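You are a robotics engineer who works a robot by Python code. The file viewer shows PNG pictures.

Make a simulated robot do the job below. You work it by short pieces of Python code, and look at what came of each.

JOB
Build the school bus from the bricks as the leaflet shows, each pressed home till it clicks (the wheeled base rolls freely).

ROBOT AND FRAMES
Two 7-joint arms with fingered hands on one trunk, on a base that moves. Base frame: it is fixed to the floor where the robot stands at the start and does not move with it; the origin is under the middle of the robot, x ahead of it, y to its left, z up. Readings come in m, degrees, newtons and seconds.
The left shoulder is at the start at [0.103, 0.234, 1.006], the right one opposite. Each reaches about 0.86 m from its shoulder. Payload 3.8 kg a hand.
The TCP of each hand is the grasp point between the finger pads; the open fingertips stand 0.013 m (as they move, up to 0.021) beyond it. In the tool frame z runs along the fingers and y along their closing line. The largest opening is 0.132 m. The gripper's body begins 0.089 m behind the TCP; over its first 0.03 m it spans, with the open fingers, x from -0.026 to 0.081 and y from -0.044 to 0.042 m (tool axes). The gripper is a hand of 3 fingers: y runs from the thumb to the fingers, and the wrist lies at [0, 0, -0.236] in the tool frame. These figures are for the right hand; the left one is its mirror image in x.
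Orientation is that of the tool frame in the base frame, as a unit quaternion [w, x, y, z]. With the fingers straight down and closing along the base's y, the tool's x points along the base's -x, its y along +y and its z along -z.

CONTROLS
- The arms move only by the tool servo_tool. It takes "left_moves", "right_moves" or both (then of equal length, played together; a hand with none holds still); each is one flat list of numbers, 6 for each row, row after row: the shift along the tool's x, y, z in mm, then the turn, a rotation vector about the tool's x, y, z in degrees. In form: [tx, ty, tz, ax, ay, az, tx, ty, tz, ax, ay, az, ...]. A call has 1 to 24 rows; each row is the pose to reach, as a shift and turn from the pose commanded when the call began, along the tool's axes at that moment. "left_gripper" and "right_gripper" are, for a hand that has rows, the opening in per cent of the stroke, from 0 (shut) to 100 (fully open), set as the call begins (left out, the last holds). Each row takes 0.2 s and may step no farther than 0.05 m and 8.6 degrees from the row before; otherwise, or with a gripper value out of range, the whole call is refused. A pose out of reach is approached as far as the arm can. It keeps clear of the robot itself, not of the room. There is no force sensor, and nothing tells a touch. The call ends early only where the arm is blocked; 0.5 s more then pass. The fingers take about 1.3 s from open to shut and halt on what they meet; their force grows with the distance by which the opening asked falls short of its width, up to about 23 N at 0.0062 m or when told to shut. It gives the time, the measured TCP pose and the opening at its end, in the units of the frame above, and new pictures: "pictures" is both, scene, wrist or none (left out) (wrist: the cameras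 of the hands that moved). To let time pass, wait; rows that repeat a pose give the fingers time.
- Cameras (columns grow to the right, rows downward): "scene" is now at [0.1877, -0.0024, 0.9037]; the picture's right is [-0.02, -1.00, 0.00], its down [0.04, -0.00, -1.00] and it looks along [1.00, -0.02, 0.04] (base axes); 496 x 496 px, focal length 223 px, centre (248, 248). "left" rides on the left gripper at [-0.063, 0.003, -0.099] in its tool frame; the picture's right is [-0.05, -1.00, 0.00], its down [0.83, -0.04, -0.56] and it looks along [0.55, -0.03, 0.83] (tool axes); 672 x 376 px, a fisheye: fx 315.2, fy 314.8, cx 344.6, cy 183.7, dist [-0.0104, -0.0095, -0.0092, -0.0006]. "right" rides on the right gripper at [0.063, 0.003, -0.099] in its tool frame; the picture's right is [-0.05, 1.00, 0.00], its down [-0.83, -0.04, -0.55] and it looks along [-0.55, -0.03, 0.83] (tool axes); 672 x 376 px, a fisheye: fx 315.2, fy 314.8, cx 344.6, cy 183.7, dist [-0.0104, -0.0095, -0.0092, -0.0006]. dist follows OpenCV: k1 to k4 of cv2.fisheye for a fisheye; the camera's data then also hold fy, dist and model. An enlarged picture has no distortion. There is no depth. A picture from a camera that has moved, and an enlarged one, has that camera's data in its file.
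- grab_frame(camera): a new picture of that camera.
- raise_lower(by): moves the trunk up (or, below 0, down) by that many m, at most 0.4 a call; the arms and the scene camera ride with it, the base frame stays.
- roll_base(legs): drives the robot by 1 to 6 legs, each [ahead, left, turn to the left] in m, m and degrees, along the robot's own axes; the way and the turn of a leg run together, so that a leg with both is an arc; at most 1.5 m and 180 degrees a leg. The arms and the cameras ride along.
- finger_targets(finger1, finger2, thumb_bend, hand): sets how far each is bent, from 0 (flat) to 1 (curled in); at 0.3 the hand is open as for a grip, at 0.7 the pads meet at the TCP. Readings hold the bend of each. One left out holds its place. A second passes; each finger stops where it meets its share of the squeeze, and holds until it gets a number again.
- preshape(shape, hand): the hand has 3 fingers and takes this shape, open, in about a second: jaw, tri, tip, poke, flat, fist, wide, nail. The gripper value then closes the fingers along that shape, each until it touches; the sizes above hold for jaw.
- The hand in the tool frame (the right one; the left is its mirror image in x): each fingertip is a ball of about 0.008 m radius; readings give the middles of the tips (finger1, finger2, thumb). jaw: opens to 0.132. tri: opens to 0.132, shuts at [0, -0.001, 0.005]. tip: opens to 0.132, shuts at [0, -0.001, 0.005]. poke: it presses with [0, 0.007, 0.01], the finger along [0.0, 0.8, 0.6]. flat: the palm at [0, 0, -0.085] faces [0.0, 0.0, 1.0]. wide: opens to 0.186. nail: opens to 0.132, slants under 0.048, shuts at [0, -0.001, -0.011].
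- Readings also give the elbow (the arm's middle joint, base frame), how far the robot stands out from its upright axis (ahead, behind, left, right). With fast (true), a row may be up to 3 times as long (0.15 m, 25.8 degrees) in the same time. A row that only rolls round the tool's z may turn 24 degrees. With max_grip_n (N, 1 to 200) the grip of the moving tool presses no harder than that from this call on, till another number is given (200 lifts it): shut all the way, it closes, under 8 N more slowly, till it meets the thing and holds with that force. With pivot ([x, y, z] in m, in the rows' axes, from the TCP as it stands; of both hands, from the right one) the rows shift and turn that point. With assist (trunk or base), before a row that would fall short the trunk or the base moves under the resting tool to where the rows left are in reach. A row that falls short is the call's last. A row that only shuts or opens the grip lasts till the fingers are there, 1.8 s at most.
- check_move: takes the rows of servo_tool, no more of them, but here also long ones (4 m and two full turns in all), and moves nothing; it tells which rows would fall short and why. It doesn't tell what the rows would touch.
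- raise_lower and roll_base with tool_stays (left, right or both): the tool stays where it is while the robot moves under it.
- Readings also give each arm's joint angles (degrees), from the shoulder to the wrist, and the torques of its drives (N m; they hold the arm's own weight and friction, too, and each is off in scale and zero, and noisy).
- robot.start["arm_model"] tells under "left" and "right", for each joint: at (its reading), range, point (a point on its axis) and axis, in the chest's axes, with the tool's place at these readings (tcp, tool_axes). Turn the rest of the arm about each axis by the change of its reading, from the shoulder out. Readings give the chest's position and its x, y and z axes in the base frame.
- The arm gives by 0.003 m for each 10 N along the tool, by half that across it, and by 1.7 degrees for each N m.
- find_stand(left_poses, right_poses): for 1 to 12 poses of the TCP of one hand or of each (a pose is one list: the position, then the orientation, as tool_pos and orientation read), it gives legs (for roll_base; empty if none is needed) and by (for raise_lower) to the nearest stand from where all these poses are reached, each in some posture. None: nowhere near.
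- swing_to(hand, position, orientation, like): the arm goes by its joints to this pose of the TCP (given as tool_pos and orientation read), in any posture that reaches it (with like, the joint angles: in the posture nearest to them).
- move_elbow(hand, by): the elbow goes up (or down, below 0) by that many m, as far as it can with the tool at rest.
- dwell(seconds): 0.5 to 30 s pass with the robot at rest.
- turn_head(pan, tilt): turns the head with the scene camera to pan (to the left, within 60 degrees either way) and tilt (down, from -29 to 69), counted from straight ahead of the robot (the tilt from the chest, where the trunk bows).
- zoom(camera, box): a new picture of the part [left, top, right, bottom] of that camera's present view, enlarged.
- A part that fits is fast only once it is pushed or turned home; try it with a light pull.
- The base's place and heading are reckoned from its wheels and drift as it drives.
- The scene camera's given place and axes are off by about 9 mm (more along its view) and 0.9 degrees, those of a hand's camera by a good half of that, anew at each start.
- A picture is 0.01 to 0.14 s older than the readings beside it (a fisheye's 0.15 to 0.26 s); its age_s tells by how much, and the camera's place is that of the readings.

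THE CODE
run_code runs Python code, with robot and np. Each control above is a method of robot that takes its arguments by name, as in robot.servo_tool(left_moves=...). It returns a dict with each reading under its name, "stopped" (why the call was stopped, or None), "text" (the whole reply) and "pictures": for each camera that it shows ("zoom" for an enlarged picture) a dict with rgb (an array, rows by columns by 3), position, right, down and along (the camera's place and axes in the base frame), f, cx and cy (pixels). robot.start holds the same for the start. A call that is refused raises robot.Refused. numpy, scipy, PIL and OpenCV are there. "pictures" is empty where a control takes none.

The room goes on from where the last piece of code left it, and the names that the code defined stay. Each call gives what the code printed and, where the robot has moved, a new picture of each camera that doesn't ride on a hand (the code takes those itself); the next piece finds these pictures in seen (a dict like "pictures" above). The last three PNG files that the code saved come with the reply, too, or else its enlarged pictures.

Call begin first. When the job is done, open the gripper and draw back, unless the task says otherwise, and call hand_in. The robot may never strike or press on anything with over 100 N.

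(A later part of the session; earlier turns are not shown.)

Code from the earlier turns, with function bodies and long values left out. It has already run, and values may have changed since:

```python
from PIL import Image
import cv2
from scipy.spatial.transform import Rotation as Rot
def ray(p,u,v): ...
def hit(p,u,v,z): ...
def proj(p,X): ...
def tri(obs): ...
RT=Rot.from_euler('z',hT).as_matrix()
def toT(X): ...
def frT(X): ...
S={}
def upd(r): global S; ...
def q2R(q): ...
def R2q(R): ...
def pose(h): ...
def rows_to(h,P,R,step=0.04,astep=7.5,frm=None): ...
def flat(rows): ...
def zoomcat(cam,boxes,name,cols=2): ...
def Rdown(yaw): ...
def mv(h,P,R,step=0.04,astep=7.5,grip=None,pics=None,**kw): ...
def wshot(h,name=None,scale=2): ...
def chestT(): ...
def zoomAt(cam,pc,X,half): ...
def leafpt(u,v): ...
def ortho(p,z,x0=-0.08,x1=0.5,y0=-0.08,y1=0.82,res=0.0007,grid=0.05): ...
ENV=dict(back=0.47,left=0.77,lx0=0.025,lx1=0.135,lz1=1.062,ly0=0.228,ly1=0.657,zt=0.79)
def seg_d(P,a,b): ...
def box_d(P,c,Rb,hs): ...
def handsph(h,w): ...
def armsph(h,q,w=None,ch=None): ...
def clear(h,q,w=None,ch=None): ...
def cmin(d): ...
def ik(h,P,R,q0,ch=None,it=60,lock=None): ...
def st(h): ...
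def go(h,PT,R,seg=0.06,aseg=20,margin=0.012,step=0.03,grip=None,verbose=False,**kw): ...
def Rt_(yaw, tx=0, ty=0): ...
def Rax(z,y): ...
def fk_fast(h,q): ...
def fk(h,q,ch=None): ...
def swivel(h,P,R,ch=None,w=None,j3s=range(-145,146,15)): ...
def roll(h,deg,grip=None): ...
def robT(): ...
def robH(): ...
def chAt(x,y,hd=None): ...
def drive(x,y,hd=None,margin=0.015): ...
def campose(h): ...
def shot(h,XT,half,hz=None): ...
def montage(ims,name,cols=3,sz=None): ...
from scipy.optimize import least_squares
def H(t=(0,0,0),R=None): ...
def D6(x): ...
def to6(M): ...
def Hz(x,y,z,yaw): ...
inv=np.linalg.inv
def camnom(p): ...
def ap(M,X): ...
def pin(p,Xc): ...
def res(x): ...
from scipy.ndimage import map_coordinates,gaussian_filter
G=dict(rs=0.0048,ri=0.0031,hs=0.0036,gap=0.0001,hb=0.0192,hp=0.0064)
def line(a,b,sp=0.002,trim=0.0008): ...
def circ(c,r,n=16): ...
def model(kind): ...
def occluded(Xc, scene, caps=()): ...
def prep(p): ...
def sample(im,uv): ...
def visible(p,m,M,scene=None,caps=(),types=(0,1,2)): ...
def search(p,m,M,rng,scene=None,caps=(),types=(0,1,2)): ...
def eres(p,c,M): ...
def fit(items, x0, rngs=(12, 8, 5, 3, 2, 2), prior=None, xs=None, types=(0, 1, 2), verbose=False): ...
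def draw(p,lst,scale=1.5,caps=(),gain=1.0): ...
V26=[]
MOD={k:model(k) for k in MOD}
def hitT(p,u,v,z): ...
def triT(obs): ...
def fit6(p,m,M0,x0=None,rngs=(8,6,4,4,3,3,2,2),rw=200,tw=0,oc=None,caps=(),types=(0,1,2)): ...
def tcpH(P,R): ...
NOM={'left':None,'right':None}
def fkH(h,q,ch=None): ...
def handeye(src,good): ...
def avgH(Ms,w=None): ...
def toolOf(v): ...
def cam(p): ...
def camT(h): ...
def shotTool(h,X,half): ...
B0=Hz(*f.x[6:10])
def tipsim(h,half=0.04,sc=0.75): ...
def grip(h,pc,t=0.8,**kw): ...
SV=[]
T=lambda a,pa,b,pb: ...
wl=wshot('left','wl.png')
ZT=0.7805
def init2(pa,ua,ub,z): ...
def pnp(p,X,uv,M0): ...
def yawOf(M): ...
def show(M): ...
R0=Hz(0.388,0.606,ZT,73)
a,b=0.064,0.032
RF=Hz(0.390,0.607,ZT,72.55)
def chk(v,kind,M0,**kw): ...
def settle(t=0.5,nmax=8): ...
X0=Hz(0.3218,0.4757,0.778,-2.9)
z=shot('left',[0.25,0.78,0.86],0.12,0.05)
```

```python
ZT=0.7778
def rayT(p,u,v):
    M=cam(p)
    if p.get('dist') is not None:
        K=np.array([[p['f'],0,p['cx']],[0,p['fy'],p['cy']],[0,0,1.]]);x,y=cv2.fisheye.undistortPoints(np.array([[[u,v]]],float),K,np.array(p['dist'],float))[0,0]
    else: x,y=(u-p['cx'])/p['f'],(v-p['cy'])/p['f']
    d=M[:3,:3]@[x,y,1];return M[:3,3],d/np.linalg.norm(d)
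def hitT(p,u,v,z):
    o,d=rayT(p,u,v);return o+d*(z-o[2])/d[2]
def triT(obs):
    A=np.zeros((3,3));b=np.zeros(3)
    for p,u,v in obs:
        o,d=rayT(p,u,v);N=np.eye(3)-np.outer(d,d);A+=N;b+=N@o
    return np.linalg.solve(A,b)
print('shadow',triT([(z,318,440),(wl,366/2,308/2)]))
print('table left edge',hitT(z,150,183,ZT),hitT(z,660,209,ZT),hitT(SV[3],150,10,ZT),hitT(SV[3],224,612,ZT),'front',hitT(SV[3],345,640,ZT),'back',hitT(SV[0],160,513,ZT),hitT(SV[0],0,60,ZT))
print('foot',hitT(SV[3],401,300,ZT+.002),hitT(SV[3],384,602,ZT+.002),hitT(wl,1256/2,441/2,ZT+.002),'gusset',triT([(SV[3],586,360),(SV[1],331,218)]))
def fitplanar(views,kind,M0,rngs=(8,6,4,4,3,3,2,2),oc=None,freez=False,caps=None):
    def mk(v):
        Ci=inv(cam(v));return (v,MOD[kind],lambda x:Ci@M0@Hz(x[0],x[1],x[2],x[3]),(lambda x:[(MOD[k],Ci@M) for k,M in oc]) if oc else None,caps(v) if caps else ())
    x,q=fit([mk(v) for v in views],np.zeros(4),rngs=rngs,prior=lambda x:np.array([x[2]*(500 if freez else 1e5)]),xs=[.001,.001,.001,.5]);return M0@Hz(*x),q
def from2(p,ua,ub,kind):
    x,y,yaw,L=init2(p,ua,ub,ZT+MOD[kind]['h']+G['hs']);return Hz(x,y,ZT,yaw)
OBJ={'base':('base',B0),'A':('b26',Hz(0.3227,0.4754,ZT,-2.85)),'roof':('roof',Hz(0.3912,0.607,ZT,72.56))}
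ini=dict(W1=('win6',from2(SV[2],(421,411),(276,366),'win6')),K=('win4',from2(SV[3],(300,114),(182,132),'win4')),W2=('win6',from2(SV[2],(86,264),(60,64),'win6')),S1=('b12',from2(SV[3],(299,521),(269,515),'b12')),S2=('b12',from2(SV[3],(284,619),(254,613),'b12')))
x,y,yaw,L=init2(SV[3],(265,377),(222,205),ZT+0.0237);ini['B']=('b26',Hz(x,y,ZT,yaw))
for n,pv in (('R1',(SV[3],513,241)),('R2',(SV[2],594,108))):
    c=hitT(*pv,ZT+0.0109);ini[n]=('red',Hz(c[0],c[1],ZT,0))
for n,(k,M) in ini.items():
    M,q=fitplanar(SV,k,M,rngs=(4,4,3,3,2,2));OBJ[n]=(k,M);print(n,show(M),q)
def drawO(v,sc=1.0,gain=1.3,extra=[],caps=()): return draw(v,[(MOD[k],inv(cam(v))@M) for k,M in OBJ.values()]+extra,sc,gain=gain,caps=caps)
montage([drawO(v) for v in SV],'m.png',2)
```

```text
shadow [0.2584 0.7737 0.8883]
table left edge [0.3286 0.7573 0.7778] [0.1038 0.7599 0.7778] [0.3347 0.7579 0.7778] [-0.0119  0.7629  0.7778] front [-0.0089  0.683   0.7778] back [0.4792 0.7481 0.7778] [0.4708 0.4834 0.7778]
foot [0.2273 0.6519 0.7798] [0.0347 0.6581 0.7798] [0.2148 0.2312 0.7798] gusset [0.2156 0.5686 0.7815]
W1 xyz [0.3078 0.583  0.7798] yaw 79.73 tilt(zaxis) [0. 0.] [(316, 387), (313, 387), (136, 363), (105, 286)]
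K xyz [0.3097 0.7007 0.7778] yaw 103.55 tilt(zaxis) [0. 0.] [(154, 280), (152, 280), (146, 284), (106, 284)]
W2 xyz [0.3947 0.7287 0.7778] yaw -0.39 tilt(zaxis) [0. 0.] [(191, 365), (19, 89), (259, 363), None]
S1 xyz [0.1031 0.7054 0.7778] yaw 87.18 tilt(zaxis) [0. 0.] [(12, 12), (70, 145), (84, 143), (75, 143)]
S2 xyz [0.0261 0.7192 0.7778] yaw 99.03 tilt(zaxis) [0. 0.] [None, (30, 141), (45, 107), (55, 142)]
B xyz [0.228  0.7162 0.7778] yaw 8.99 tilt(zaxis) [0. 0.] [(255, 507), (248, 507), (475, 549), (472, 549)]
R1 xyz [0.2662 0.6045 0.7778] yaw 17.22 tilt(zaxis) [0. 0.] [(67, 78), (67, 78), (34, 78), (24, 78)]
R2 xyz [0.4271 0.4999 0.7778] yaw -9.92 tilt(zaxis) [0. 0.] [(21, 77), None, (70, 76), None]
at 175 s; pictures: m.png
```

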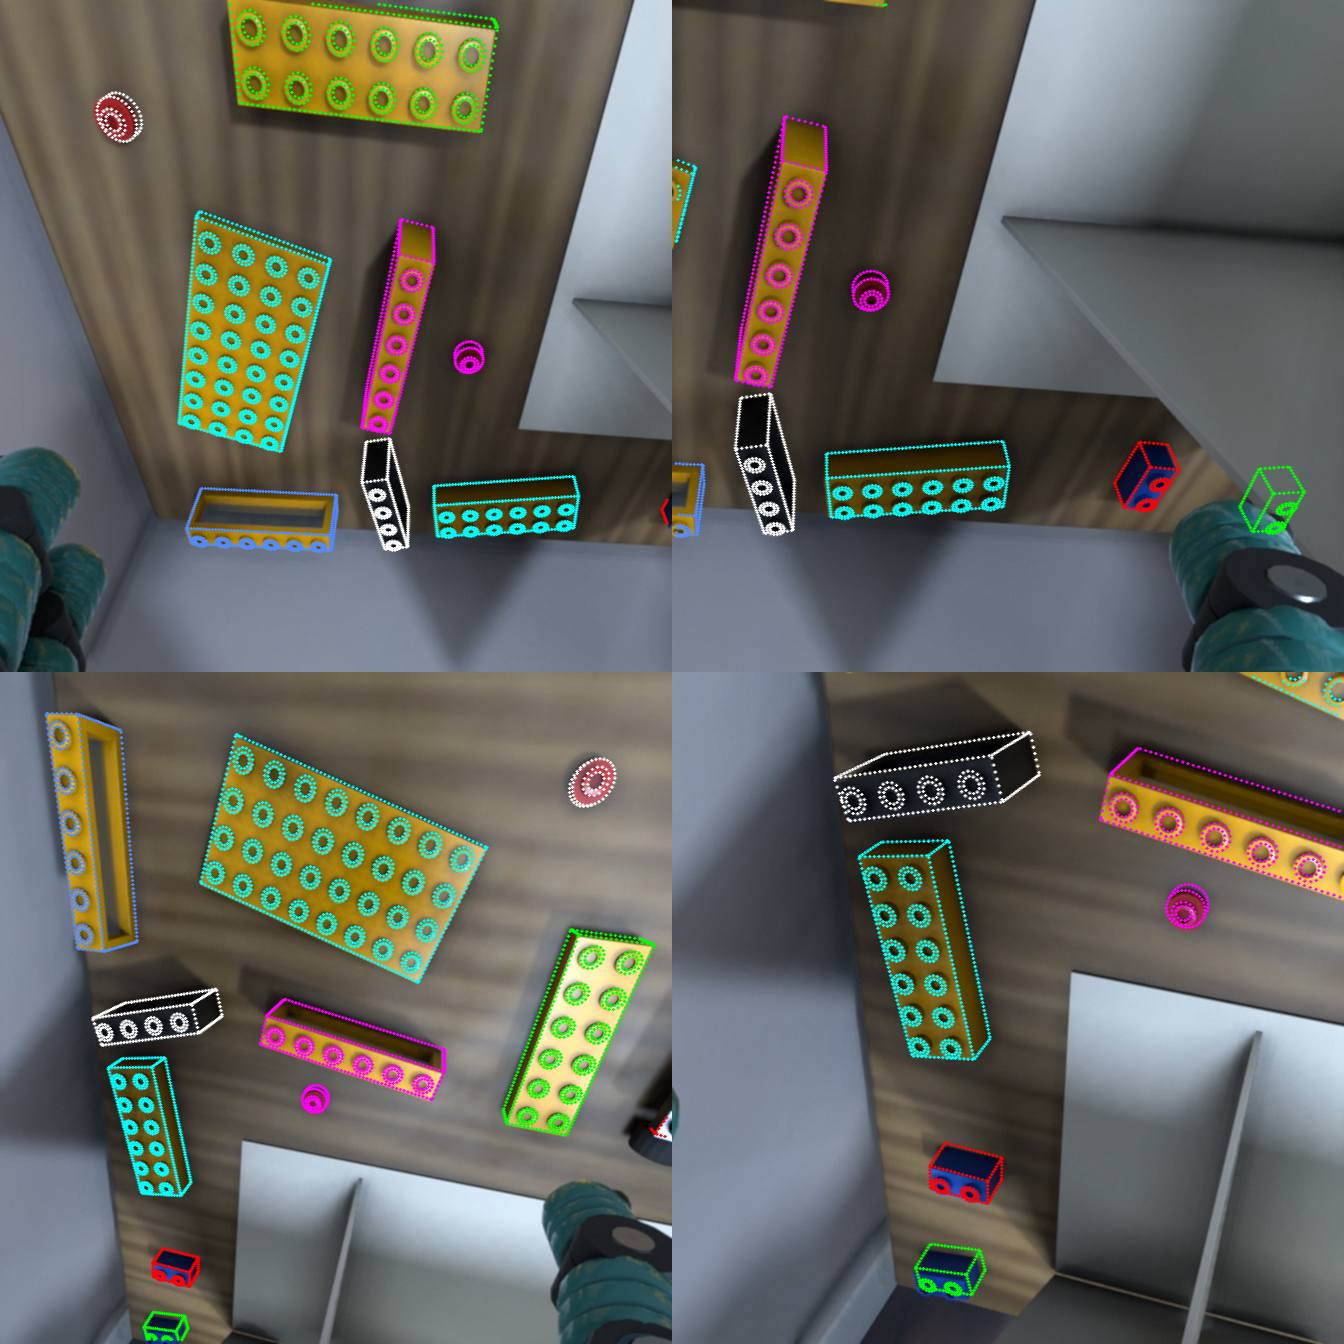

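```python
def fit(items,x0,rngs=(12,8,5,3,2,2),prior=None,xs=None,types=(0,1,2),verbose=False):
    x=np.array(x0,float)
    for rg in rngs:
        cs=[search(p,m,fn(x),rg,oc(x) if oc else None,caps,types) for p,m,fn,oc,caps in items]
        sc=max(0.6,rg/4)
        def r_(x):
            o=[]
            for it,c in zip(items,cs):
                if c is not None:
                    e=eres(it[0],c,it[2](x));o.append(c['w']*np.sign(e)*sc*np.sqrt(np.log1p((e/sc)**2)))
            if prior:o.append(prior(x))
            return np.concatenate(o)
        x=least_squares(r_,x,x_scale=xs if xs is not None else 'jac',max_nfev=15).x
    q=[(int((np.abs(eres(it[0],c,it[2](x)))<1).sum()),c['nall']) if c is not None else None for it,c in zip(items,cs)]
    return x,q
OBJ['W1']=('win6',Hz(0.3078,0.583,ZT,79.7))
# room frame E: table frame turned about (0.2,0.45)
EH=Hz(0.2,0.45,0,-1.5)@H([-0.2,-0.45,0])
ENV.update(back=0.483,left=0.773,lx0=0.028,lx1=0.178,lz1=1.04,ly0=0.231,ly1=0.654,zt=ZT)
def handsph(h,w):
    L=[];sg=-1 if h=='left' else 1
    for z,r_ in[(-0.236,0.046),(-0.2,0.04),(-0.17,0.039)]: L.append([0,0,z,r_])
    for y in(-0.018,0,0.018): L.append([0,y,-0.122,0.031])
    for z in(-0.103,-0.125): L.append([sg*0.066,0,z,0.02])
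    L.append([sg*0.04,0,-0.13,0.016])
    for z in(-0.115,-0.14): L.append([-sg*0.042,0,z,0.016])
    yt=w/2+0.008
    for sy,xs in((1,(0.013,-0.013)),(-1,(0,))):
        for x in xs:
            for t in np.linspace(0,1,9):
                y=0.026+(yt-0.026)*t+0.022*np.sin(np.pi*t)*(1-0.5*w/0.132)
                L.append([x,sy*y,-0.098+0.103*t,0.012 if t<0.8 else (0.010 if t<0.95 else 0.0085)])
    return np.array(L)
def armsph(h,q,w=None,ch=None):
    P,tcp,Rt,A=fk(h,q,ch);w=S[h+'_width'] if w is None else w
    L=[[*(P[1]+(P[3]-P[1])*t),0.075-0.005*t] for t in np.linspace(0,1,7)]+[[*(P[3]+(P[5]-P[3])*t),0.06-0.016*t] for t in np.linspace(0,1,9)[1:]]
    Hs=handsph(h,w);Hs[:,:3]=Hs[:,:3]@Rt.T+tcp
    A=np.vstack([L,Hs]);A[:,:3]=ap(inv(EH),toT(A[:,:3]));return A
def partclear(h,M,w,skip=()):
    Hs=handsph(h,w);P=ap(M,Hs[:,:3]);d={}
    for n,(k,Mo) in OBJ.items():
        if n in skip: continue
        m=MOD[k];z0=-0.03 if k=='base' else 0;z1=m['h']+G['hs'];b=m['b']+(0.018 if k=='base' else 0)
        d[n]=(box_d(ap(inv(Mo),P),np.array([0,0,(z0+z1)/2]),np.eye(3),np.array([m['a'],b,(z1-z0)/2]))-Hs[:,3]).min()
    return d
def graspH(Mo,axis,flip,z,tilt=0,off=(0,0),tilt2=0):
    # tool pose; ball centres at local height z; closing along local x or y; tilt about the closing axis (deg)
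    yv=np.array([1.,0,0] if axis=='x' else [0,1.,0])*flip;zv=np.array([0,0,-1.]);R=np.array([np.cross(yv,zv),yv,zv]).T
    return Mo@H([off[0],off[1],z],R@Rot.from_euler('yx',[tilt,tilt2],degrees=True).as_matrix())@H([0,0,-0.005])
def PR(M): return M[:3,3],RT@M[:3,:3]
def desc(M): return 'p %s z %s cam side %s'%(M[:3,3].round(4),M[:3,2].round(2),(-M[:3,0]).round(2))
def best(M,w,stands,h='left',j3s=(-145,-130,-115,-100)):
    PT,R=PR(M);out=[]
    for sd in stands:
        ch=chAt(*sd);q0=np.array(S[h+'_joint angles'],float);bb=None
        for j3 in j3s:
          for j7 in(-120,0,120):
            q=np.array([110,70,j3,90,-70,60,j7],float);q,e=ik(h,frT(PT),R,q,ch,lock=2)
            if e<1e-3:
                c=cmin(clear(h,q,w,ch))
                if bb is None or c[1]>bb[1][1]: bb=(q.round(0),c)
                break
        print(' ',sd,bb)
for tilt in(10,18):
    M=graspH(OBJ['K'][1],'y',-1,0.032,-tilt,off=(-0.004,0));print(desc(M),cmin(partclear('left',M,0.028,['K'])))
    best(M,0.028,[(-0.223,0.251,-20.7),(-0.24,0.19,-20.7),(-0.27,0.2,-10),(-0.27,0.12,-20),(-0.24,0.19,0)])
```

```text
p [0.3105 0.6976 0.8147] z [ 0.04 -0.17 -0.98] cam side [ 0.23 -0.96  0.17] ('W2', 0.001)
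  (-0.223, 0.251, -20.7) (array([  63.,   97., -100.,   78.,  -51.,   47., -170.]), ('left', -0.026))
  (-0.24, 0.19, -20.7) (array([  85.,   86., -145.,   60.,  -12.,   48.,  160.]), ('left', -0.013))
  (-0.27, 0.2, -10) (array([  82.,   62., -145.,   34.,   -4.,   61.,  161.]), ('left', -0.013))
  (-0.27, 0.12, -20) None
  (-0.24, 0.19, 0) (array([  81.,   49., -145.,   21.,   -3.,   69.,  161.]), ('left', -0.013))
p [0.3103 0.6983 0.8146] z [ 0.07 -0.3  -0.95] cam side [ 0.22 -0.92  0.31] ('W2', -0.001)
  (-0.223, 0.251, -20.7) (array([  90.,   91., -145.,   73.,  -11.,   43.,  160.]), ('left', -0.044))
  (-0.24, 0.19, -20.7) (array([  79.,   85., -145.,   53.,    5.,   56.,  148.]), ('left', -0.044))
  (-0.27, 0.2, -10) (array([  72.,   59., -145.,   18.,   11.,   73.,  155.]), ('left', -0.044))
  (-0.27, 0.12, -20) None
  (-0.24, 0.19, 0) None
at 175 s; pictures: none, as the robot has not moved
```

```python
ST=[(-0.223,0.251,-20.7),(-0.24,0.19,-20.7),(-0.27,0.2,-10),(-0.27,0.13,-25),(-0.24,0.19,0)]
for tilt in(10,):
    M=graspH(OBJ['K'][1],'y',-1,0.032,tilt,off=(-0.004,0));print('K',desc(M),cmin(partclear('left',M,0.026,['K'])));best(M,0.028,ST)
for tilt in(12,):
    M=graspH(OBJ['W2'][1],'x',1,0.030,tilt);print('W2',desc(M),cmin(partclear('left',M,0.106,['K','W2'])));best(M,0.106,ST)
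for tilt,t2 in((8,0),(12,0)):
    M=graspH(OBJ['B'][1],'x',1,0.013,tilt,tilt2=t2);print('B',desc(M),cmin(partclear('left',M,0.106,['K','B'])));best(M,0.106,ST)
```

```text
K p [0.3109 0.6959 0.8147] z [-0.04  0.17 -0.98] cam side [ 0.23 -0.96 -0.17] ('W2', 0.003)
  (-0.223, 0.251, -20.7) (array([  99.,   84., -145.,   84.,  -66.,   43., -145.]), ('left', 0.033))
  (-0.24, 0.19, -20.7) (array([  93.,   84., -145.,   70.,  -52.,   44., -163.]), ('left', 0.038))
  (-0.27, 0.2, -10) (array([  90.,   59., -145.,   47.,  -36.,   53., -172.]), ('leaf', 0.033))
  (-0.27, 0.13, -25) None
  (-0.24, 0.19, 0) (array([  87.,   51., -130.,   40.,  -49.,   59., -170.]), ('leaf', 0.022))
W2 p [0.3947 0.7277 0.8127] z [ 0.    0.21 -0.98] cam side [-0.01 -0.98 -0.21] ('B', 0.05)
  (-0.223, 0.251, -20.7) (array([  77.,   78., -115.,   57.,  -66.,   55., -171.]), ('left', 0.007))
  (-0.24, 0.19, -20.7) (array([  77.,   66., -145.,   31.,  -24.,   55.,  162.]), ('left', 0.007))
  (-0.27, 0.2, -10) None
  (-0.27, 0.13, -25) None
  (-0.24, 0.19, 0) None
B p [0.2281 0.7155 0.7958] z [-0.02  0.14 -0.99] cam side [ 0.15 -0.98 -0.14] ('W2', 0.045)
  (-0.223, 0.251, -20.7) (array([  98.,   98., -145.,   99.,  -84.,   38., -139.]), ('left', -0.017))
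  (-0.24, 0.19, -20.7) (array([  93.,   97., -145.,   87.,  -68.,   37., -159.]), ('leaf', -0.005))
  (-0.27, 0.2, -10) (array([  95.,   74., -145.,   73.,  -52.,   40., -167.]), ('leaf', -0.009))
  (-0.27, 0.13, -25) None
  (-0.24, 0.19, 0) (array([  97.,   63., -145.,   69.,  -48.,   41., -170.]), ('leaf', -0.01))
B p [0.2281 0.7152 0.7957] z [-0.03  0.21 -0.98] cam side [ 0.15 -0.97 -0.21] ('W2', 0.045)
  (-0.223, 0.251, -20.7) (array([  98.,   96., -145.,  100.,  -90.,   41., -132.]), ('left', -0.011))
  (-0.24, 0.19, -20.7) (array([  94.,   96., -145.,   89.,  -76.,   38., -150.]), ('leaf', -0.011))
  (-0.27, 0.2, -10) (array([  95.,   73., -145.,   74.,  -59.,   40., -159.]), ('leaf', -0.015))
  (-0.27, 0.13, -25) (array([  74.,   99., -130.,   74.,  -60.,   39., -171.]), ('leaf', -0.016))
  (-0.24, 0.19, 0) (array([  97.,   62., -145.,   71.,  -56.,   41., -162.]), ('leaf', -0.016))
at 175 s; pictures: none, as the robot has not moved
```

```python
ST2=[(-0.223,0.251,-20.7),(-0.235,0.21,-15),(-0.24,0.19,-25)]
for flip in(1,-1):
  for tilt,t2 in((12,10),(18,12)):
    M=graspH(OBJ['B'][1],'y',flip,0.013,-tilt*flip*-1*-1,off=(0.015,0),tilt2=0)
    for s1 in(1,-1):
      for s2 in(1,-1):
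        M=graspH(OBJ['B'][1],'y',flip,0.013,s1*tilt,off=(0.015,0),tilt2=s2*t2)
        if M[0,2]<0 and M[1,2]>0: print('B',flip,s1*tilt,s2*t2,desc(M),cmin(partclear('left',M,0.042,['K','B'])));best(M,0.042,ST2,j3s=(-145,-130))
```

```text
B 1 12 -10 p [0.2439 0.7179 0.7956] z [-0.23  0.14 -0.96] cam side [ 0.96  0.19 -0.2 ] ('W2', 0.043)
  (-0.223, 0.251, -20.7) (array([  94.,   86., -145.,   83.,  -58.,   49.,  -67.]), ('left', 0.0))
  (-0.235, 0.21, -15) (array([  91.,   76., -145.,   69.,  -47.,   52.,  -80.]), ('left', 0.0))
  (-0.24, 0.19, -25) (array([  86.,   91., -145.,   72.,  -48.,   49.,  -83.]), ('left', 0.0))
B 1 18 -12 p [0.2445 0.7178 0.7955] z [-0.34  0.15 -0.93] cam side [ 0.93  0.21 -0.3 ] ('W2', 0.031)
  (-0.223, 0.251, -20.7) (array([  92.,   81., -145.,   76.,  -51.,   55.,  -72.]), ('left', 0.0))
  (-0.235, 0.21, -15) (array([  88.,   71., -145.,   60.,  -41.,   60.,  -83.]), ('left', 0.0))
  (-0.24, 0.19, -25) (array([  83.,   85., -145.,   64.,  -42.,   57.,  -86.]), ('left', 0.0))
B -1 -12 10 p [0.2439 0.7179 0.7956] z [-0.23  0.14 -0.96] cam side [-0.96 -0.19  0.2 ] ('W1', 0.04)
  (-0.223, 0.251, -20.7) (array([  94.,   86., -145.,   83.,  -59.,   49.,  113.]), ('left', 0.003))
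  (-0.235, 0.21, -15) (array([  91.,   76., -145.,   69.,  -47.,   52.,  100.]), ('left', 0.003))
  (-0.24, 0.19, -25) (array([  86.,   91., -145.,   72.,  -48.,   49.,   97.]), ('left', 0.003))
B -1 -18 12 p [0.2445 0.7178 0.7955] z [-0.34  0.15 -0.93] cam side [-0.93 -0.21  0.3 ] ('W1', 0.036)
  (-0.223, 0.251, -20.7) (array([  92.,   81., -145.,   76.,  -51.,   55.,  108.]), ('left', 0.004))
  (-0.235, 0.21, -15) (array([  88.,   71., -145.,   60.,  -42.,   60.,   97.]), ('left', 0.004))
  (-0.24, 0.19, -25) (array([  83.,   85., -145.,   64.,  -42.,   57.,   94.]), ('left', 0.004))
at 175 s; pictures: none, as the robot has not moved
```

```python
def toolplane(h,x,res=0.00025,half=0.075):
    p=wshot(h);ys=np.arange(-half,half,res);zs=np.arange(-0.085,0.025,res);Z,Y=np.meshgrid(zs,ys,indexing='ij')
    Xc=ap(inv(camT(h)),np.stack([np.full(Y.size,x),Y.ravel(),Z.ravel()],1))
    uv=proj(dict(p,position=np.zeros(3),right=np.eye(3)[0],down=np.eye(3)[1],along=np.eye(3)[2]),Xc).astype(np.float32)
    im=np.ascontiguousarray(cv2.remap(p['rgb'],uv[:,0].reshape(Y.shape),uv[:,1].reshape(Y.shape),cv2.INTER_CUBIC));im=np.clip(im*1.5,0,255).astype(np.uint8)
    for s in handsph(h,S[h+'_width']):
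        if abs(s[0]-x)<0.004: cv2.circle(im,(int((s[1]+half)/res),int((s[2]+0.085)/res)),int(s[3]/res),(255,0,0),1)
    for y in np.arange(-0.07,0.071,0.01): cv2.line(im,(int((y+half)/res),0),(int((y+half)/res),8),(255,255,0),1)
    return im
ims=[]
for pc in(32,18):
    grip('left',pc);print(S['left_width']);ims+=[toolplane('left',-0.012),toolplane('left',0.0)]
montage(ims,'m.png',2)
```

```text
0.0412
0.0237
at 181 s; pictures: scene, m.png
```

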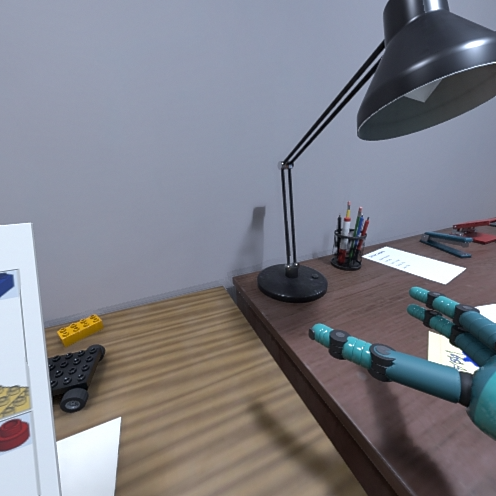

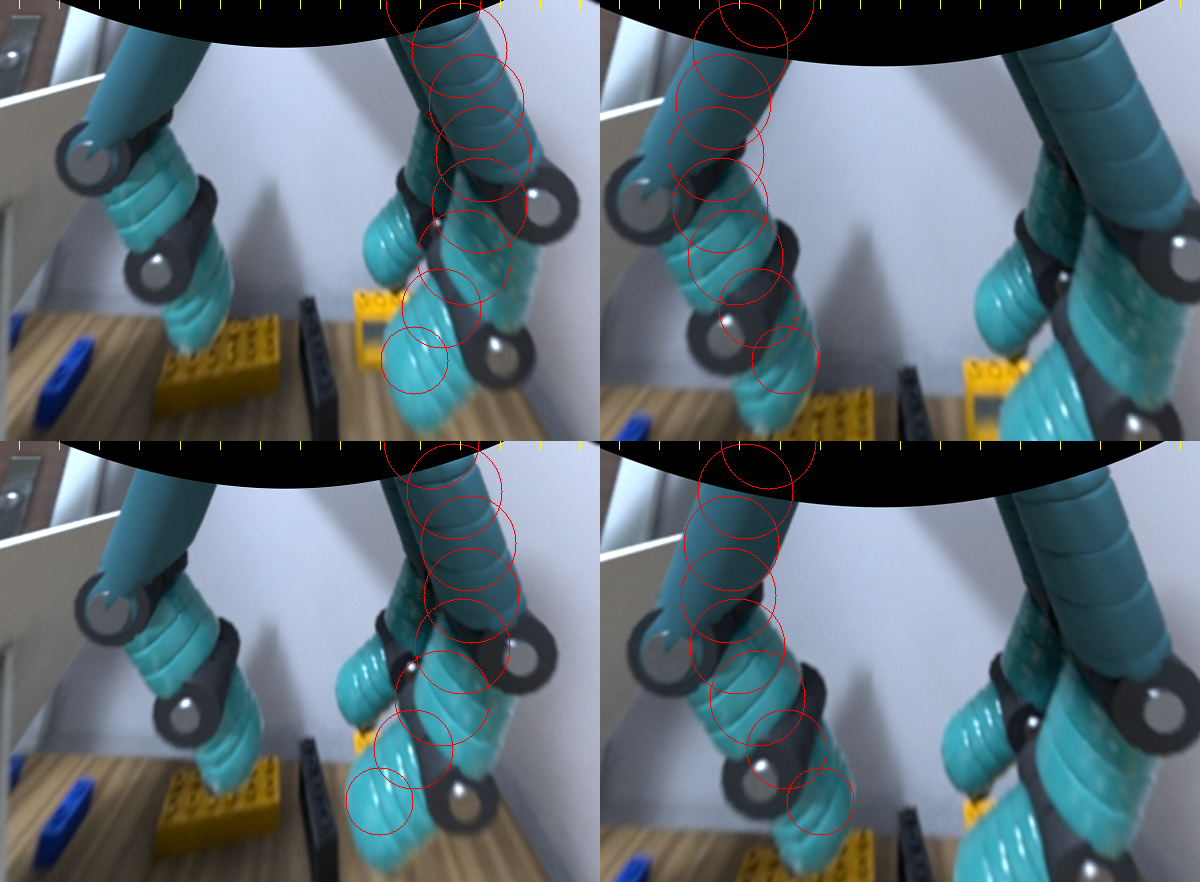

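```python
def handsph(h,w):
    L=[];sg=-1 if h=='left' else 1
    for z,r_ in[(-0.236,0.046),(-0.2,0.04),(-0.17,0.039)]: L.append([0,0,z,r_])
    for y in(-0.018,0,0.018): L.append([0,y,-0.122,0.031])
    for z in(-0.103,-0.125): L.append([sg*0.068,0,z,0.02])
    L.append([sg*0.04,0,-0.13,0.016])
    for z in(-0.115,-0.14): L.append([-sg*0.042,0,z,0.016])
    ws=[0,0.024,0.041,0.09,0.132];I=lambda v:np.interp(w,ws,v)
    J=np.array([[0.026,-0.098,0.012],[I([.042,.047,.051,.059,.062]),I([-.04,-.043,-.046,-.053,-.057]),0.0115],[I([.021,.031,.039,.058,.072]),I([-.015,-.016,-.017,-.021,-.025]),0.010],[w/2+0.0083,0.005,0.0083]])
    F=[J[i]+(J[i+1]-J[i])*t for i in range(3) for t in(0,1/3,2/3)]+[J[3]]
    for sy,xs in((1,(0.0125,-0.0125)),(-1,(0,))):
        for x in xs: L+=[[x,sy*f[0],f[1],f[2]] for f in F]
    return np.array(L)
ST2=[(-0.223,0.251,-20.7),(-0.235,0.21,-15),(-0.235,0.22,-5),(-0.24,0.19,-25)]
for tilt,t2 in((5,4),(5,-4),(3,-4),(8,-4)):
    M=graspH(OBJ['B'][1],'x',1,0.0135,tilt,tilt2=t2)
    if M[0,2]>0.03: continue
    print('B',tilt,t2,desc(M));best(M,0.104,ST2,j3s=(-145,-130))
```

```text
B 5 4 p [0.2284 0.7158 0.7963] z [-0.08  0.08 -0.99] cam side [ 0.15 -0.98 -0.09]
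  (-0.223, 0.251, -20.7) (array([  97.,   97., -145.,   94.,  -70.,   40., -152.]), ('left', -0.013))
  (-0.235, 0.21, -15) (array([  95.,   86., -145.,   82.,  -56.,   41., -166.]), ('left', 0.008))
  (-0.235, 0.22, -5) (array([  97.,   69., -145.,   74.,  -48.,   43., -169.]), ('left', 0.008))
  (-0.24, 0.19, -25) (array([  90.,  101., -145.,   83.,  -56.,   39., -172.]), ('left', 0.008))
at 181 s; pictures: none, as the robot has not moved
```

```python
def facemap(v,Mo,y,xr,zr,res=0.0001,gain=1.6):
    xs=np.arange(-xr,xr,res);zs=np.arange(zr[1],zr[0],-res);Z,X=np.meshgrid(zs,xs,indexing='ij')
    uv=pin(v,ap(inv(cam(v))@Mo,np.stack([X.ravel(),np.full(X.size,y),Z.ravel()],1))).reshape(*X.shape,2)
    im=np.clip(sample(v['rgb'].astype(np.float32),uv)*gain,0,255).astype(np.uint8)
    for zz in np.arange(0,zr[1],0.005): cv2.line(im,(0,int((zr[1]-zz)/res)),(15,int((zr[1]-zz)/res)),(0,255,0),1)
    return im
v=shot('left',OBJ['W2'][1][:3,3]+[0,0,0.02],0.055,0.02)
M,q=fitplanar([v],'win6',OBJ['W2'][1],freez=True);print(show(M),q)
Image.fromarray(facemap(v,M,-0.0079,0.055,(-0.005,0.05))).save('a.png')
```

```text
xyz [0.3966 0.7321 0.775 ] yaw -0.47 tilt(zaxis) [0. 0.] [(105, 365)]
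at 181 s; pictures: a.png
```

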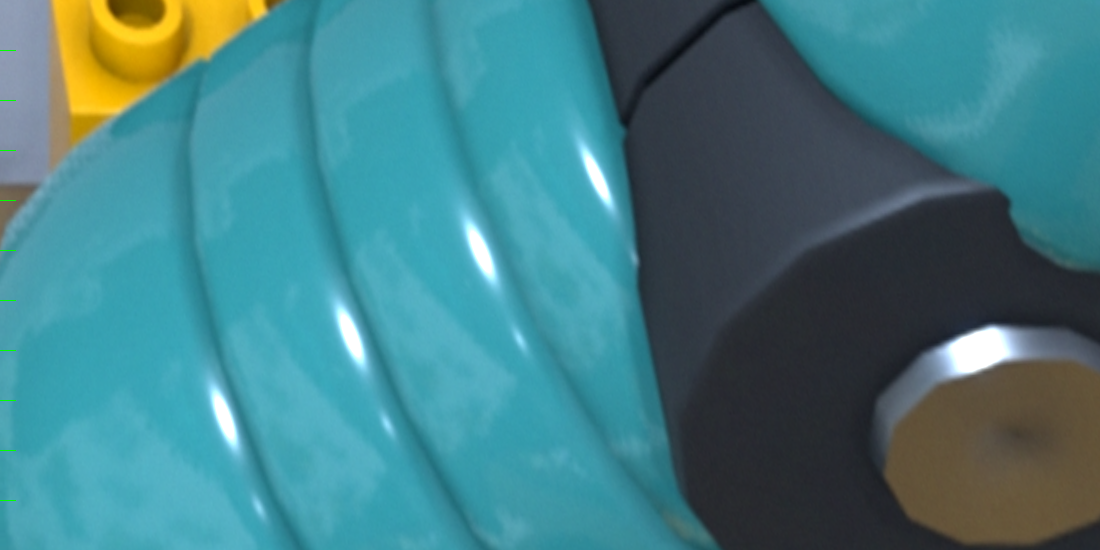

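```python
def fcaps(v,grow=0.002):
    if v.get('h') not in('left','right'): return ()
    tp=v['tips'];yf=(tp[0,1]+tp[1,1])/2;yt=-tp[2,1];out=[]
    for sy,y in((1,yf),(-1,yt)):
        Hs=handsph(v['h'],max(0,2*(y-0.0083)))[11:]
        Hs=Hs[np.sign(Hs[:,1])==sy];Hs=np.vstack([Hs,(Hs[1:]+Hs[:-1])[np.abs(np.diff(Hs[:,0]))<1e-6]/2])
        out.append(Hs)
    Hs=np.vstack(out);Hs=np.vstack([Hs,np.c_[tp,np.full(3,0.009)]]);Cc=ap(inv(camT(v['h'])),Hs[:,:3])
    return [(c,r_+grow) for c,r_ in zip(Cc,Hs[:,3])]
M,q=fitplanar([SV[0]],'win6',OBJ['W2'][1],caps=fcaps);print(show(M),q)
M2,q=fitplanar([SV[2]],'win6',OBJ['W2'][1],caps=fcaps);print(show(M2),q)
montage([facemap(SV[0],M,-0.0079,0.055,(-0.005,0.05)),facemap(SV[2],M2,-0.0079,0.055,(-0.005,0.05))],'a.png',1)
```

```text
xyz [0.3957 0.729  0.7778] yaw 0.03 tilt(zaxis) [0. 0.] [(220, 365)]
xyz [0.3946 0.7287 0.7778] yaw -0.38 tilt(zaxis) [0. 0.] [(263, 363)]
at 181 s; pictures: a.png
```

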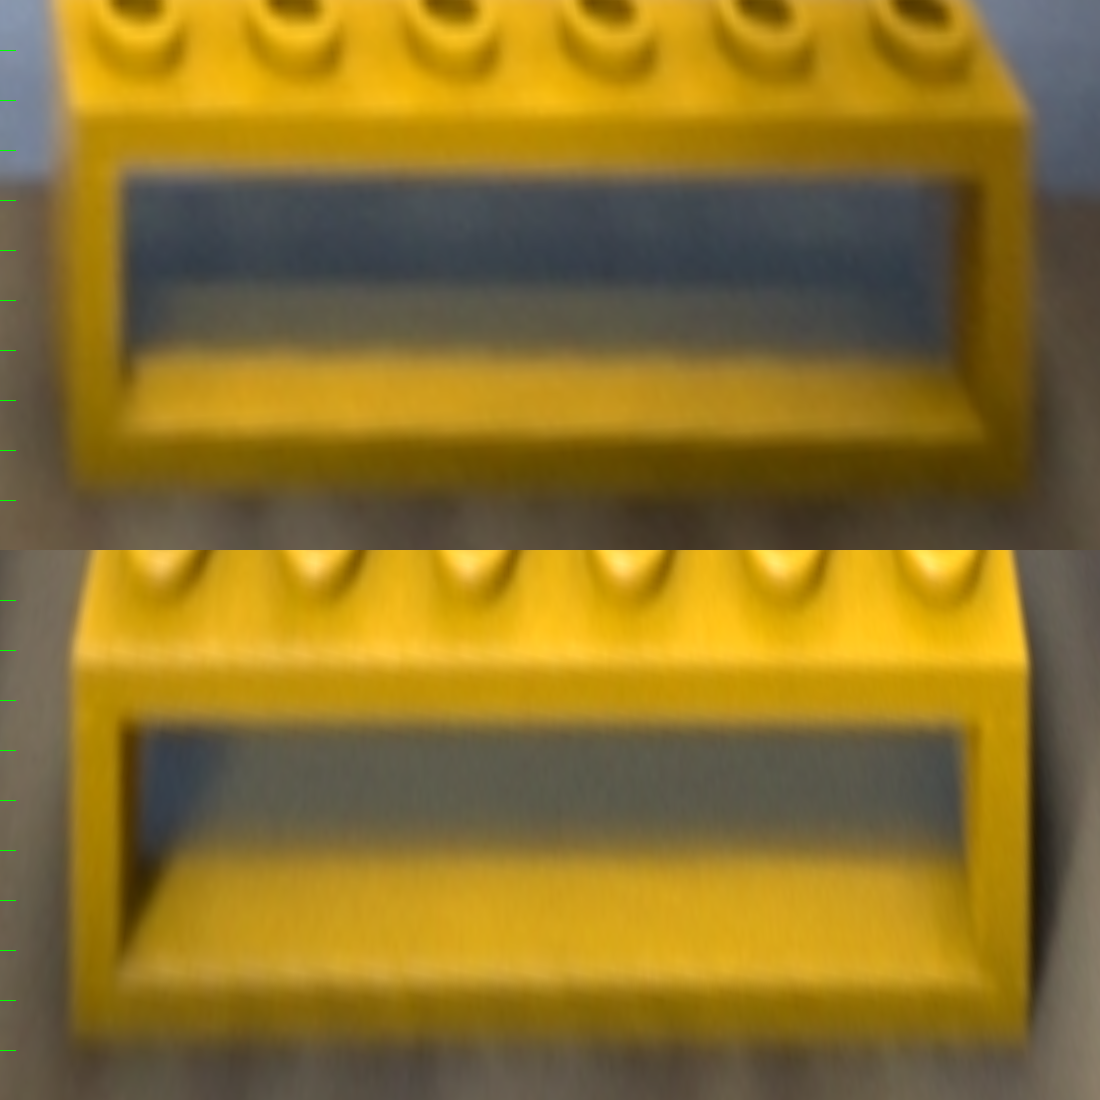

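```python
def toolH(h='left'): return tcpH(*pose(h))
def goH(M,h='left',**kw):
    PT,R=PR(M);return go(h,PT,R,**kw)
def up(M,dz): return H([0,0,dz])@M
def rel(Ms,h='left',step=0.01,astep=4,grip=None,hold=0,**kw):
    # Ms: list of poses relative to the present tool pose
    if isinstance(Ms,np.ndarray): Ms=[Ms]
    rows=[];a=np.zeros(6)
    for M in Ms:
        b=np.r_[M[:3,3]*1000,Rot.from_matrix(M[:3,:3]).as_rotvec(degrees=True)]
        n=max(1,int(np.ceil(np.linalg.norm((b-a)[:3])/1000/step-1e-6)),int(np.ceil(np.linalg.norm((b-a)[3:])/astep)))
        rows+=[a+(b-a)*i/n for i in range(1,n+1)];a=b
    rows+=[a]*hold
    assert len(rows)<=24,len(rows)
    k={h+'_moves':flat(rows)}
    if grip is not None:k[h+'_gripper']=float(grip)
    return upd(robot.servo_tool(**k,**kw))
def relw(d,h='left',**kw):
    return rel(H(toolH(h)[:3,:3].T@np.array(d,float)),h,**kw)
def elbow_up(h='left',by=0.1):
    upd(robot.move_elbow(hand=h,by=by));st(h)
def look(n,h='left',pad=0.012):
    k,M=OBJ[n];m=MOD[k];return shot(h,ap(M,np.array([[0,0,m['h']*0.7]]))[0],max(m['a'],0.012)+pad,m['h']/2+0.005)
def others(n): return [o for k,o in OBJ.items() if k!=n]
def locate(n,v,rngs=(14,10,8,6,4,4,3,3,2,2)):
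    k,M0=OBJ[n];M,q=fitplanar([v],k,M0,rngs=rngs,freez=True,caps=fcaps,oc=others(n));print(n,show(M),'shift mm',((M[:3,3]-M0[:3,3])*1000).round(1),q);return M
gK=lambda Mo:graspH(Mo,'y',-1,0.035,7,off=(-0.003,0))
best(gK(OBJ['K'][1]),0.03,[(*robT(),robH())])
best(up(gK(OBJ['K'][1]),0.05),0.03,[(*robT(),robH())])
grip('left',24);elbow_up()
```

```text
(np.float64(-0.22344332698453395), np.float64(0.2511831993308523), np.float64(-20.699999999999996)) (array([ 100.,   86., -145.,   83.,  -62.,   42., -150.]), ('left', 0.026))
  (np.float64(-0.22344332698453395), np.float64(0.2511831993308523), np.float64(-20.699999999999996)) (array([ 109.,   92., -145.,   87.,  -67.,   51., -148.]), ('left', 0.008))
left T [0.3008 0.5198 1.0002] z [ 0.002  0.26  -0.966] yaw -89.9 elb [0.102 0.632 1.376] w 0.0319 q [133.8, 80.0, -144.3, 105.5, -72.9, 70.0, -127.7] ('leaf', 0.058)
at 184 s; pictures: scene
```

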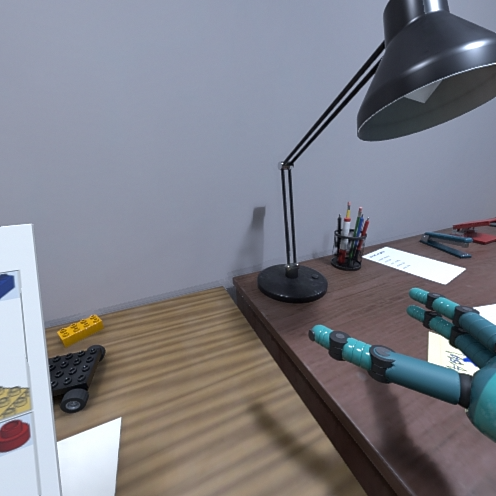

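```python
def evalpose(M,w,sd,j3=-143,q0=None):
    PT,R=PR(M);ch=chAt(*sd);q=np.array([100,80,j3,80,-60,45,-150.]) if q0 is None else np.array(q0,float)
    q,e=ik('left',frT(PT),R,q,ch,lock=2)
    if e>1e-3: return -1,'reach',q
    c=cmin(clear('left',q,w,ch));return c[1],c[0],q
gW2=lambda Mo:graspH(Mo,'x',1,0.030,16)
gB=lambda Mo:graspH(Mo,'x',1,0.0135,7,tilt2=4)
res_=[]
for x,y in[(-0.225,0.24),(-0.235,0.22),(-0.24,0.20),(-0.25,0.18),(-0.25,0.24)]:
    for hd in(-8,-14,-20,-27):
        sd=(x,y,hd);o=[]
        for M,w in[(gK(OBJ['K'][1]),0.03),(gW2(OBJ['W2'][1]),0.106),(gB(OBJ['B'][1]),0.104)]:
            a=evalpose(M,w,sd);b=evalpose(up(M,0.05),w,sd);o.append((a[0],a[1],b[0],b[1],int(a[2][6])))
        print(sd,o)
```

```text
(-0.225, 0.24, -8) [(0.03, 'left', 0.03, 'left', -159), (-1, 'reach', -1, 'reach', -172), (0.011, 'leaf', -0.004, 'frame', -156)]
(-0.225, 0.24, -14) [(0.03, 'left', 0.029, 'left', -155), (-1, 'reach', -1, 'reach', -172), (0.003, 'left', -0.014, 'frame', -153)]
(-0.225, 0.24, -20) [(0.03, 'left', 0.017, 'left', -152), (-1, 'reach', 0.016, 'left', -172), (-0.002, 'left', -0.024, 'frame', -151)]
(-0.225, 0.24, -27) [(0.027, 'left', 0.006, 'left', -149), (0.016, 'left', 0.016, 'left', -170), (-0.003, 'left', -0.035, 'frame', -150)]
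(-0.235, 0.22, -8) [(0.03, 'left', 0.03, 'left', -165), (-1, 'reach', -1, 'reach', -172), (0.008, 'leaf', 0.012, 'left', -162)]
(-0.235, 0.22, -14) [(0.03, 'left', 0.03, 'left', -161), (-1, 'reach', -1, 'reach', -172), (0.01, 'leaf', 0.004, 'frame', -159)]
(-0.235, 0.22, -20) [(0.03, 'left', 0.03, 'left', -158), (-1, 'reach', -1, 'reach', -172), (0.011, 'leaf', -0.004, 'frame', -157)]
(-0.235, 0.22, -27) [(0.03, 'left', 0.03, 'left', -156), (-1, 'reach', -1, 'reach', -172), (0.011, 'leaf', -0.012, 'frame', -157)]
(-0.24, 0.2, -8) [(0.03, 'left', 0.03, 'left', -170), (-1, 'reach', -1, 'reach', -172), (0.005, 'leaf', 0.012, 'left', -168)]
(-0.24, 0.2, -14) [(0.03, 'left', 0.03, 'left', -167), (-1, 'reach', -1, 'reach', -172), (0.008, 'leaf', 0.012, 'left', -165)]
(-0.24, 0.2, -20) [(0.03, 'left', 0.03, 'left', -164), (-1, 'reach', -1, 'reach', -172), (0.009, 'leaf', 0.012, 'left', -163)]
(-0.24, 0.2, -27) [(0.03, 'left', 0.03, 'left', -163), (-1, 'reach', -1, 'reach', -172), (0.009, 'leaf', 0.011, 'frame', -163)]
(-0.25, 0.18, -8) [(-1, 'reach', -1, 'reach', -172), (-1, 'reach', -1, 'reach', -172), (-1, 'reach', 0.012, 'left', -172)]
(-0.25, 0.18, -14) [(-1, 'reach', 0.03, 'left', -172), (-1, 'reach', -1, 'reach', -172), (0.003, 'leaf', 0.012, 'left', -172)]
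(-0.25, 0.18, -20) [(0.03, 'left', 0.03, 'left', -171), (-1, 'reach', -1, 'reach', -172), (0.006, 'leaf', 0.012, 'left', -171)]
(-0.25, 0.18, -27) [(0.03, 'left', 0.03, 'left', -170), (-1, 'reach', -1, 'reach', -172), (0.007, 'leaf', 0.012, 'left', -171)]
(-0.25, 0.24, -8) [(0.03, 'left', 0.03, 'left', -164), (-1, 'reach', -1, 'reach', -172), (0.009, 'leaf', 0.009, 'frame', -161)]
(-0.25, 0.24, -14) [(0.03, 'left', 0.03, 'left', -160), (-1, 'reach', -1, 'reach', -172), (0.01, 'leaf', -0.002, 'frame', -158)]
(-0.25, 0.24, -20) [(0.03, 'left', 0.03, 'left', -157), (-1, 'reach', -1, 'reach', -172), (0.011, 'leaf', -0.011, 'frame', -155)]
(-0.25, 0.24, -27) [(0.03, 'left', 0.025, 'left', -155), (-1, 'reach', -1, 'reach', -172), (0.011, 'left', -0.02, 'frame', -154)]
at 184 s; pictures: none, as the robot has not moved
```

```python
def rereg(n,v,rngs=(30,24,18,14,10,8,6,4,4,3,3,2,2),M0=None):
    global EH
    k,Mo=OBJ[n];M,q=fitplanar([v],k,Mo if M0 is None else M0,rngs=rngs,freez=True,caps=fcaps);print(n,show(M),q);return M
def applyshift(n,M):
    global EH,ZT
    M=M.copy();M[2,3]=OBJ[n][1][2,3];Dm=M@inv(OBJ[n][1]);print('shift at part',(M[:3,3]-OBJ[n][1][:3,3]).round(4),'yaw',round(yawOf(Dm),2))
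    for k in OBJ: OBJ[k]=(OBJ[k][0],Dm@OBJ[k][1])
    EH=Dm@EH
def multistart(v,n,span=0.012,stepm=0.004,yaws=(0,)):
    k,Mo=OBJ[n];bst=None;caps=fcaps(v);Ci=inv(cam(v));sc=[]
    for dx in np.arange(-span,span+1e-6,stepm/2):
        for dy in np.arange(-span,span+1e-6,stepm/2):
          for yw in yaws:
            M=Mo@Hz(dx,dy,0,yw);rg=max(3,int(v['f']*stepm/2/(Ci@M)[2,3]))
            c=search(v,MOD[k],Ci@M,rg,types=(0,)) if False else None
            sc.append((score(v,MOD[k],Ci@M),dx,dy,yw))
    sc.sort(reverse=True)
    for s_,dx,dy,yw in sc[:4]:
        M,q=fitplanar([v],k,Mo@Hz(dx,dy,0,yw),rngs=(8,6,4,4,3,3,2,2),freez=True,caps=lambda v:caps)
        if bst is None or q[0][0]/q[0][1]>bst[1][0][0]/bst[1][0][1]: bst=(M,q)
    print(n,show(bst[0]),bst[1]);return bst[0]
def score(p,m,M):
    if 'gm' not in p:
        im=prep(p);g=np.sqrt((cv2.Sobel(im,cv2.CV_32F,1,0)**2+cv2.Sobel(im,cv2.CV_32F,0,1)**2).sum(2));p['gm']=gaussian_filter(np.sqrt(g),2.5)
    X=m['X'][(m['X'][:,2]>=m['h']-1e-5)];uv=pin(p,ap(M,X));w=np.where(m['ty'][(m['X'][:,2]>=m['h']-1e-5)]==0,2.,1.)
    return float((sample(p['gm'],uv[None])[0]*w).sum()/w.sum())
grip('left',60)
drive(-0.238,0.21);settle();st('left')
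v=look('roof',pad=0.02);M=multistart(v,'roof');Image.fromarray(draw(v,[(MOD['roof'],inv(cam(v))@M)],1.2)).save('a.png')
```

```text
at [-0.2374  0.2119] -20.799999999999997
left T [0.2851 0.4792 1.0007] z [ 0.002  0.26  -0.966] yaw -89.9 elb [0.088 0.591 1.371] w 0.0774 q [133.9, 80.0, -144.2, 105.5, -72.9, 70.1, -127.7] ('leaf', 0.038)
roof xyz [0.3914 0.6058 0.7771] yaw 72.51 tilt(zaxis) [0. 0.] [(906, 1050)]
at 189 s; pictures: scene, a.png
```

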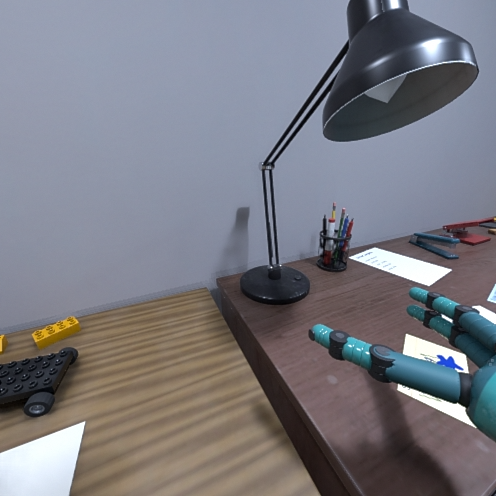

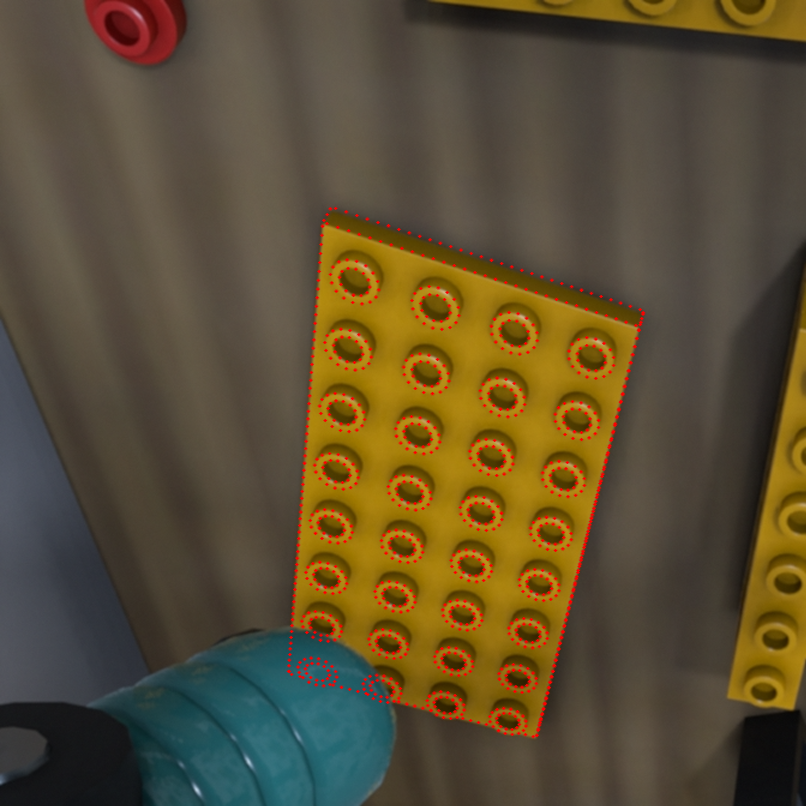

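```python
applyshift('roof',M)
Gk=gK(OBJ['K'][1])
grip('left',24)
print(goH(H([0,-0.12,0.07])@Gk));elbow_up()
print(goH(H([0,-0.04,0.05])@Gk,seg=0.04));elbow_up()
print(goH(up(Gk,0.04),seg=0.03));st('left');settle()
v=look('K');M=locate('K',v)
Image.fromarray(draw(v,[(MOD['win4'],inv(cam(v))@M)],1.3,gain=1.8,caps=fcaps(v))).save('a.png');wshot('left','wl.png')
```

```text
shift at part [ 0.0002 -0.0012  0.    ] yaw -0.05
SHORT 0.008390209779136704 ["left joints allow a turn about the tool's z of: [40.0, -300.0]"]
left T [0.2916 0.5116 0.96  ] z [-0.002  0.213 -0.977] yaw -85.6 elb [0.084 0.628 1.331] w 0.0303 q [123.7, 88.0, -136.2, 104.4, -78.8, 69.1, -126.8] ('leaf', 0.06)
False
left T [0.2912 0.5121 0.9604] z [-0.001  0.21  -0.978] yaw -85.6 elb [0.086 0.614 1.348] w 0.0303 q [129.9, 84.4, -146.1, 103.9, -75.2, 64.4, -128.1] ('leaf', 0.06)
SHORT 0.008036817098826927 ["left joints allow a turn about the tool's z of: [20.0, -320.0]"]
left T [0.311  0.6559 0.8758] z [-0.022  0.115 -0.993] yaw -76.6 elb [0.064 0.676 1.262] w 0.0303 q [104.7, 101.2, -126.4, 88.3, -75.3, 60.1, -146.3] ('left', 0.032)
False
left T [0.3086 0.6554 0.8714] z [-0.031  0.119 -0.992] yaw -76.5 elb [0.075 0.665 1.274] w 0.0303 q [110.3, 98.0, -136.7, 86.9, -72.0, 57.0, -147.3] ('left', 0.04)
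True
left T [0.311  0.6956 0.8559] z [-0.029  0.118 -0.993] yaw -76.2 elb [0.073 0.672 1.264] w 0.0303 q [107.1, 99.4, -136.3, 81.6, -68.4, 55.0, -154.7] ('left', 0.03)
K xyz [0.3088 0.7009 0.777 ] yaw 104.47 tilt(zaxis) [0. 0.] shift mm [-1.2  1.3 -0.8] [(194, 235)]
at 204 s; pictures: scene, a.png, wl.png
```

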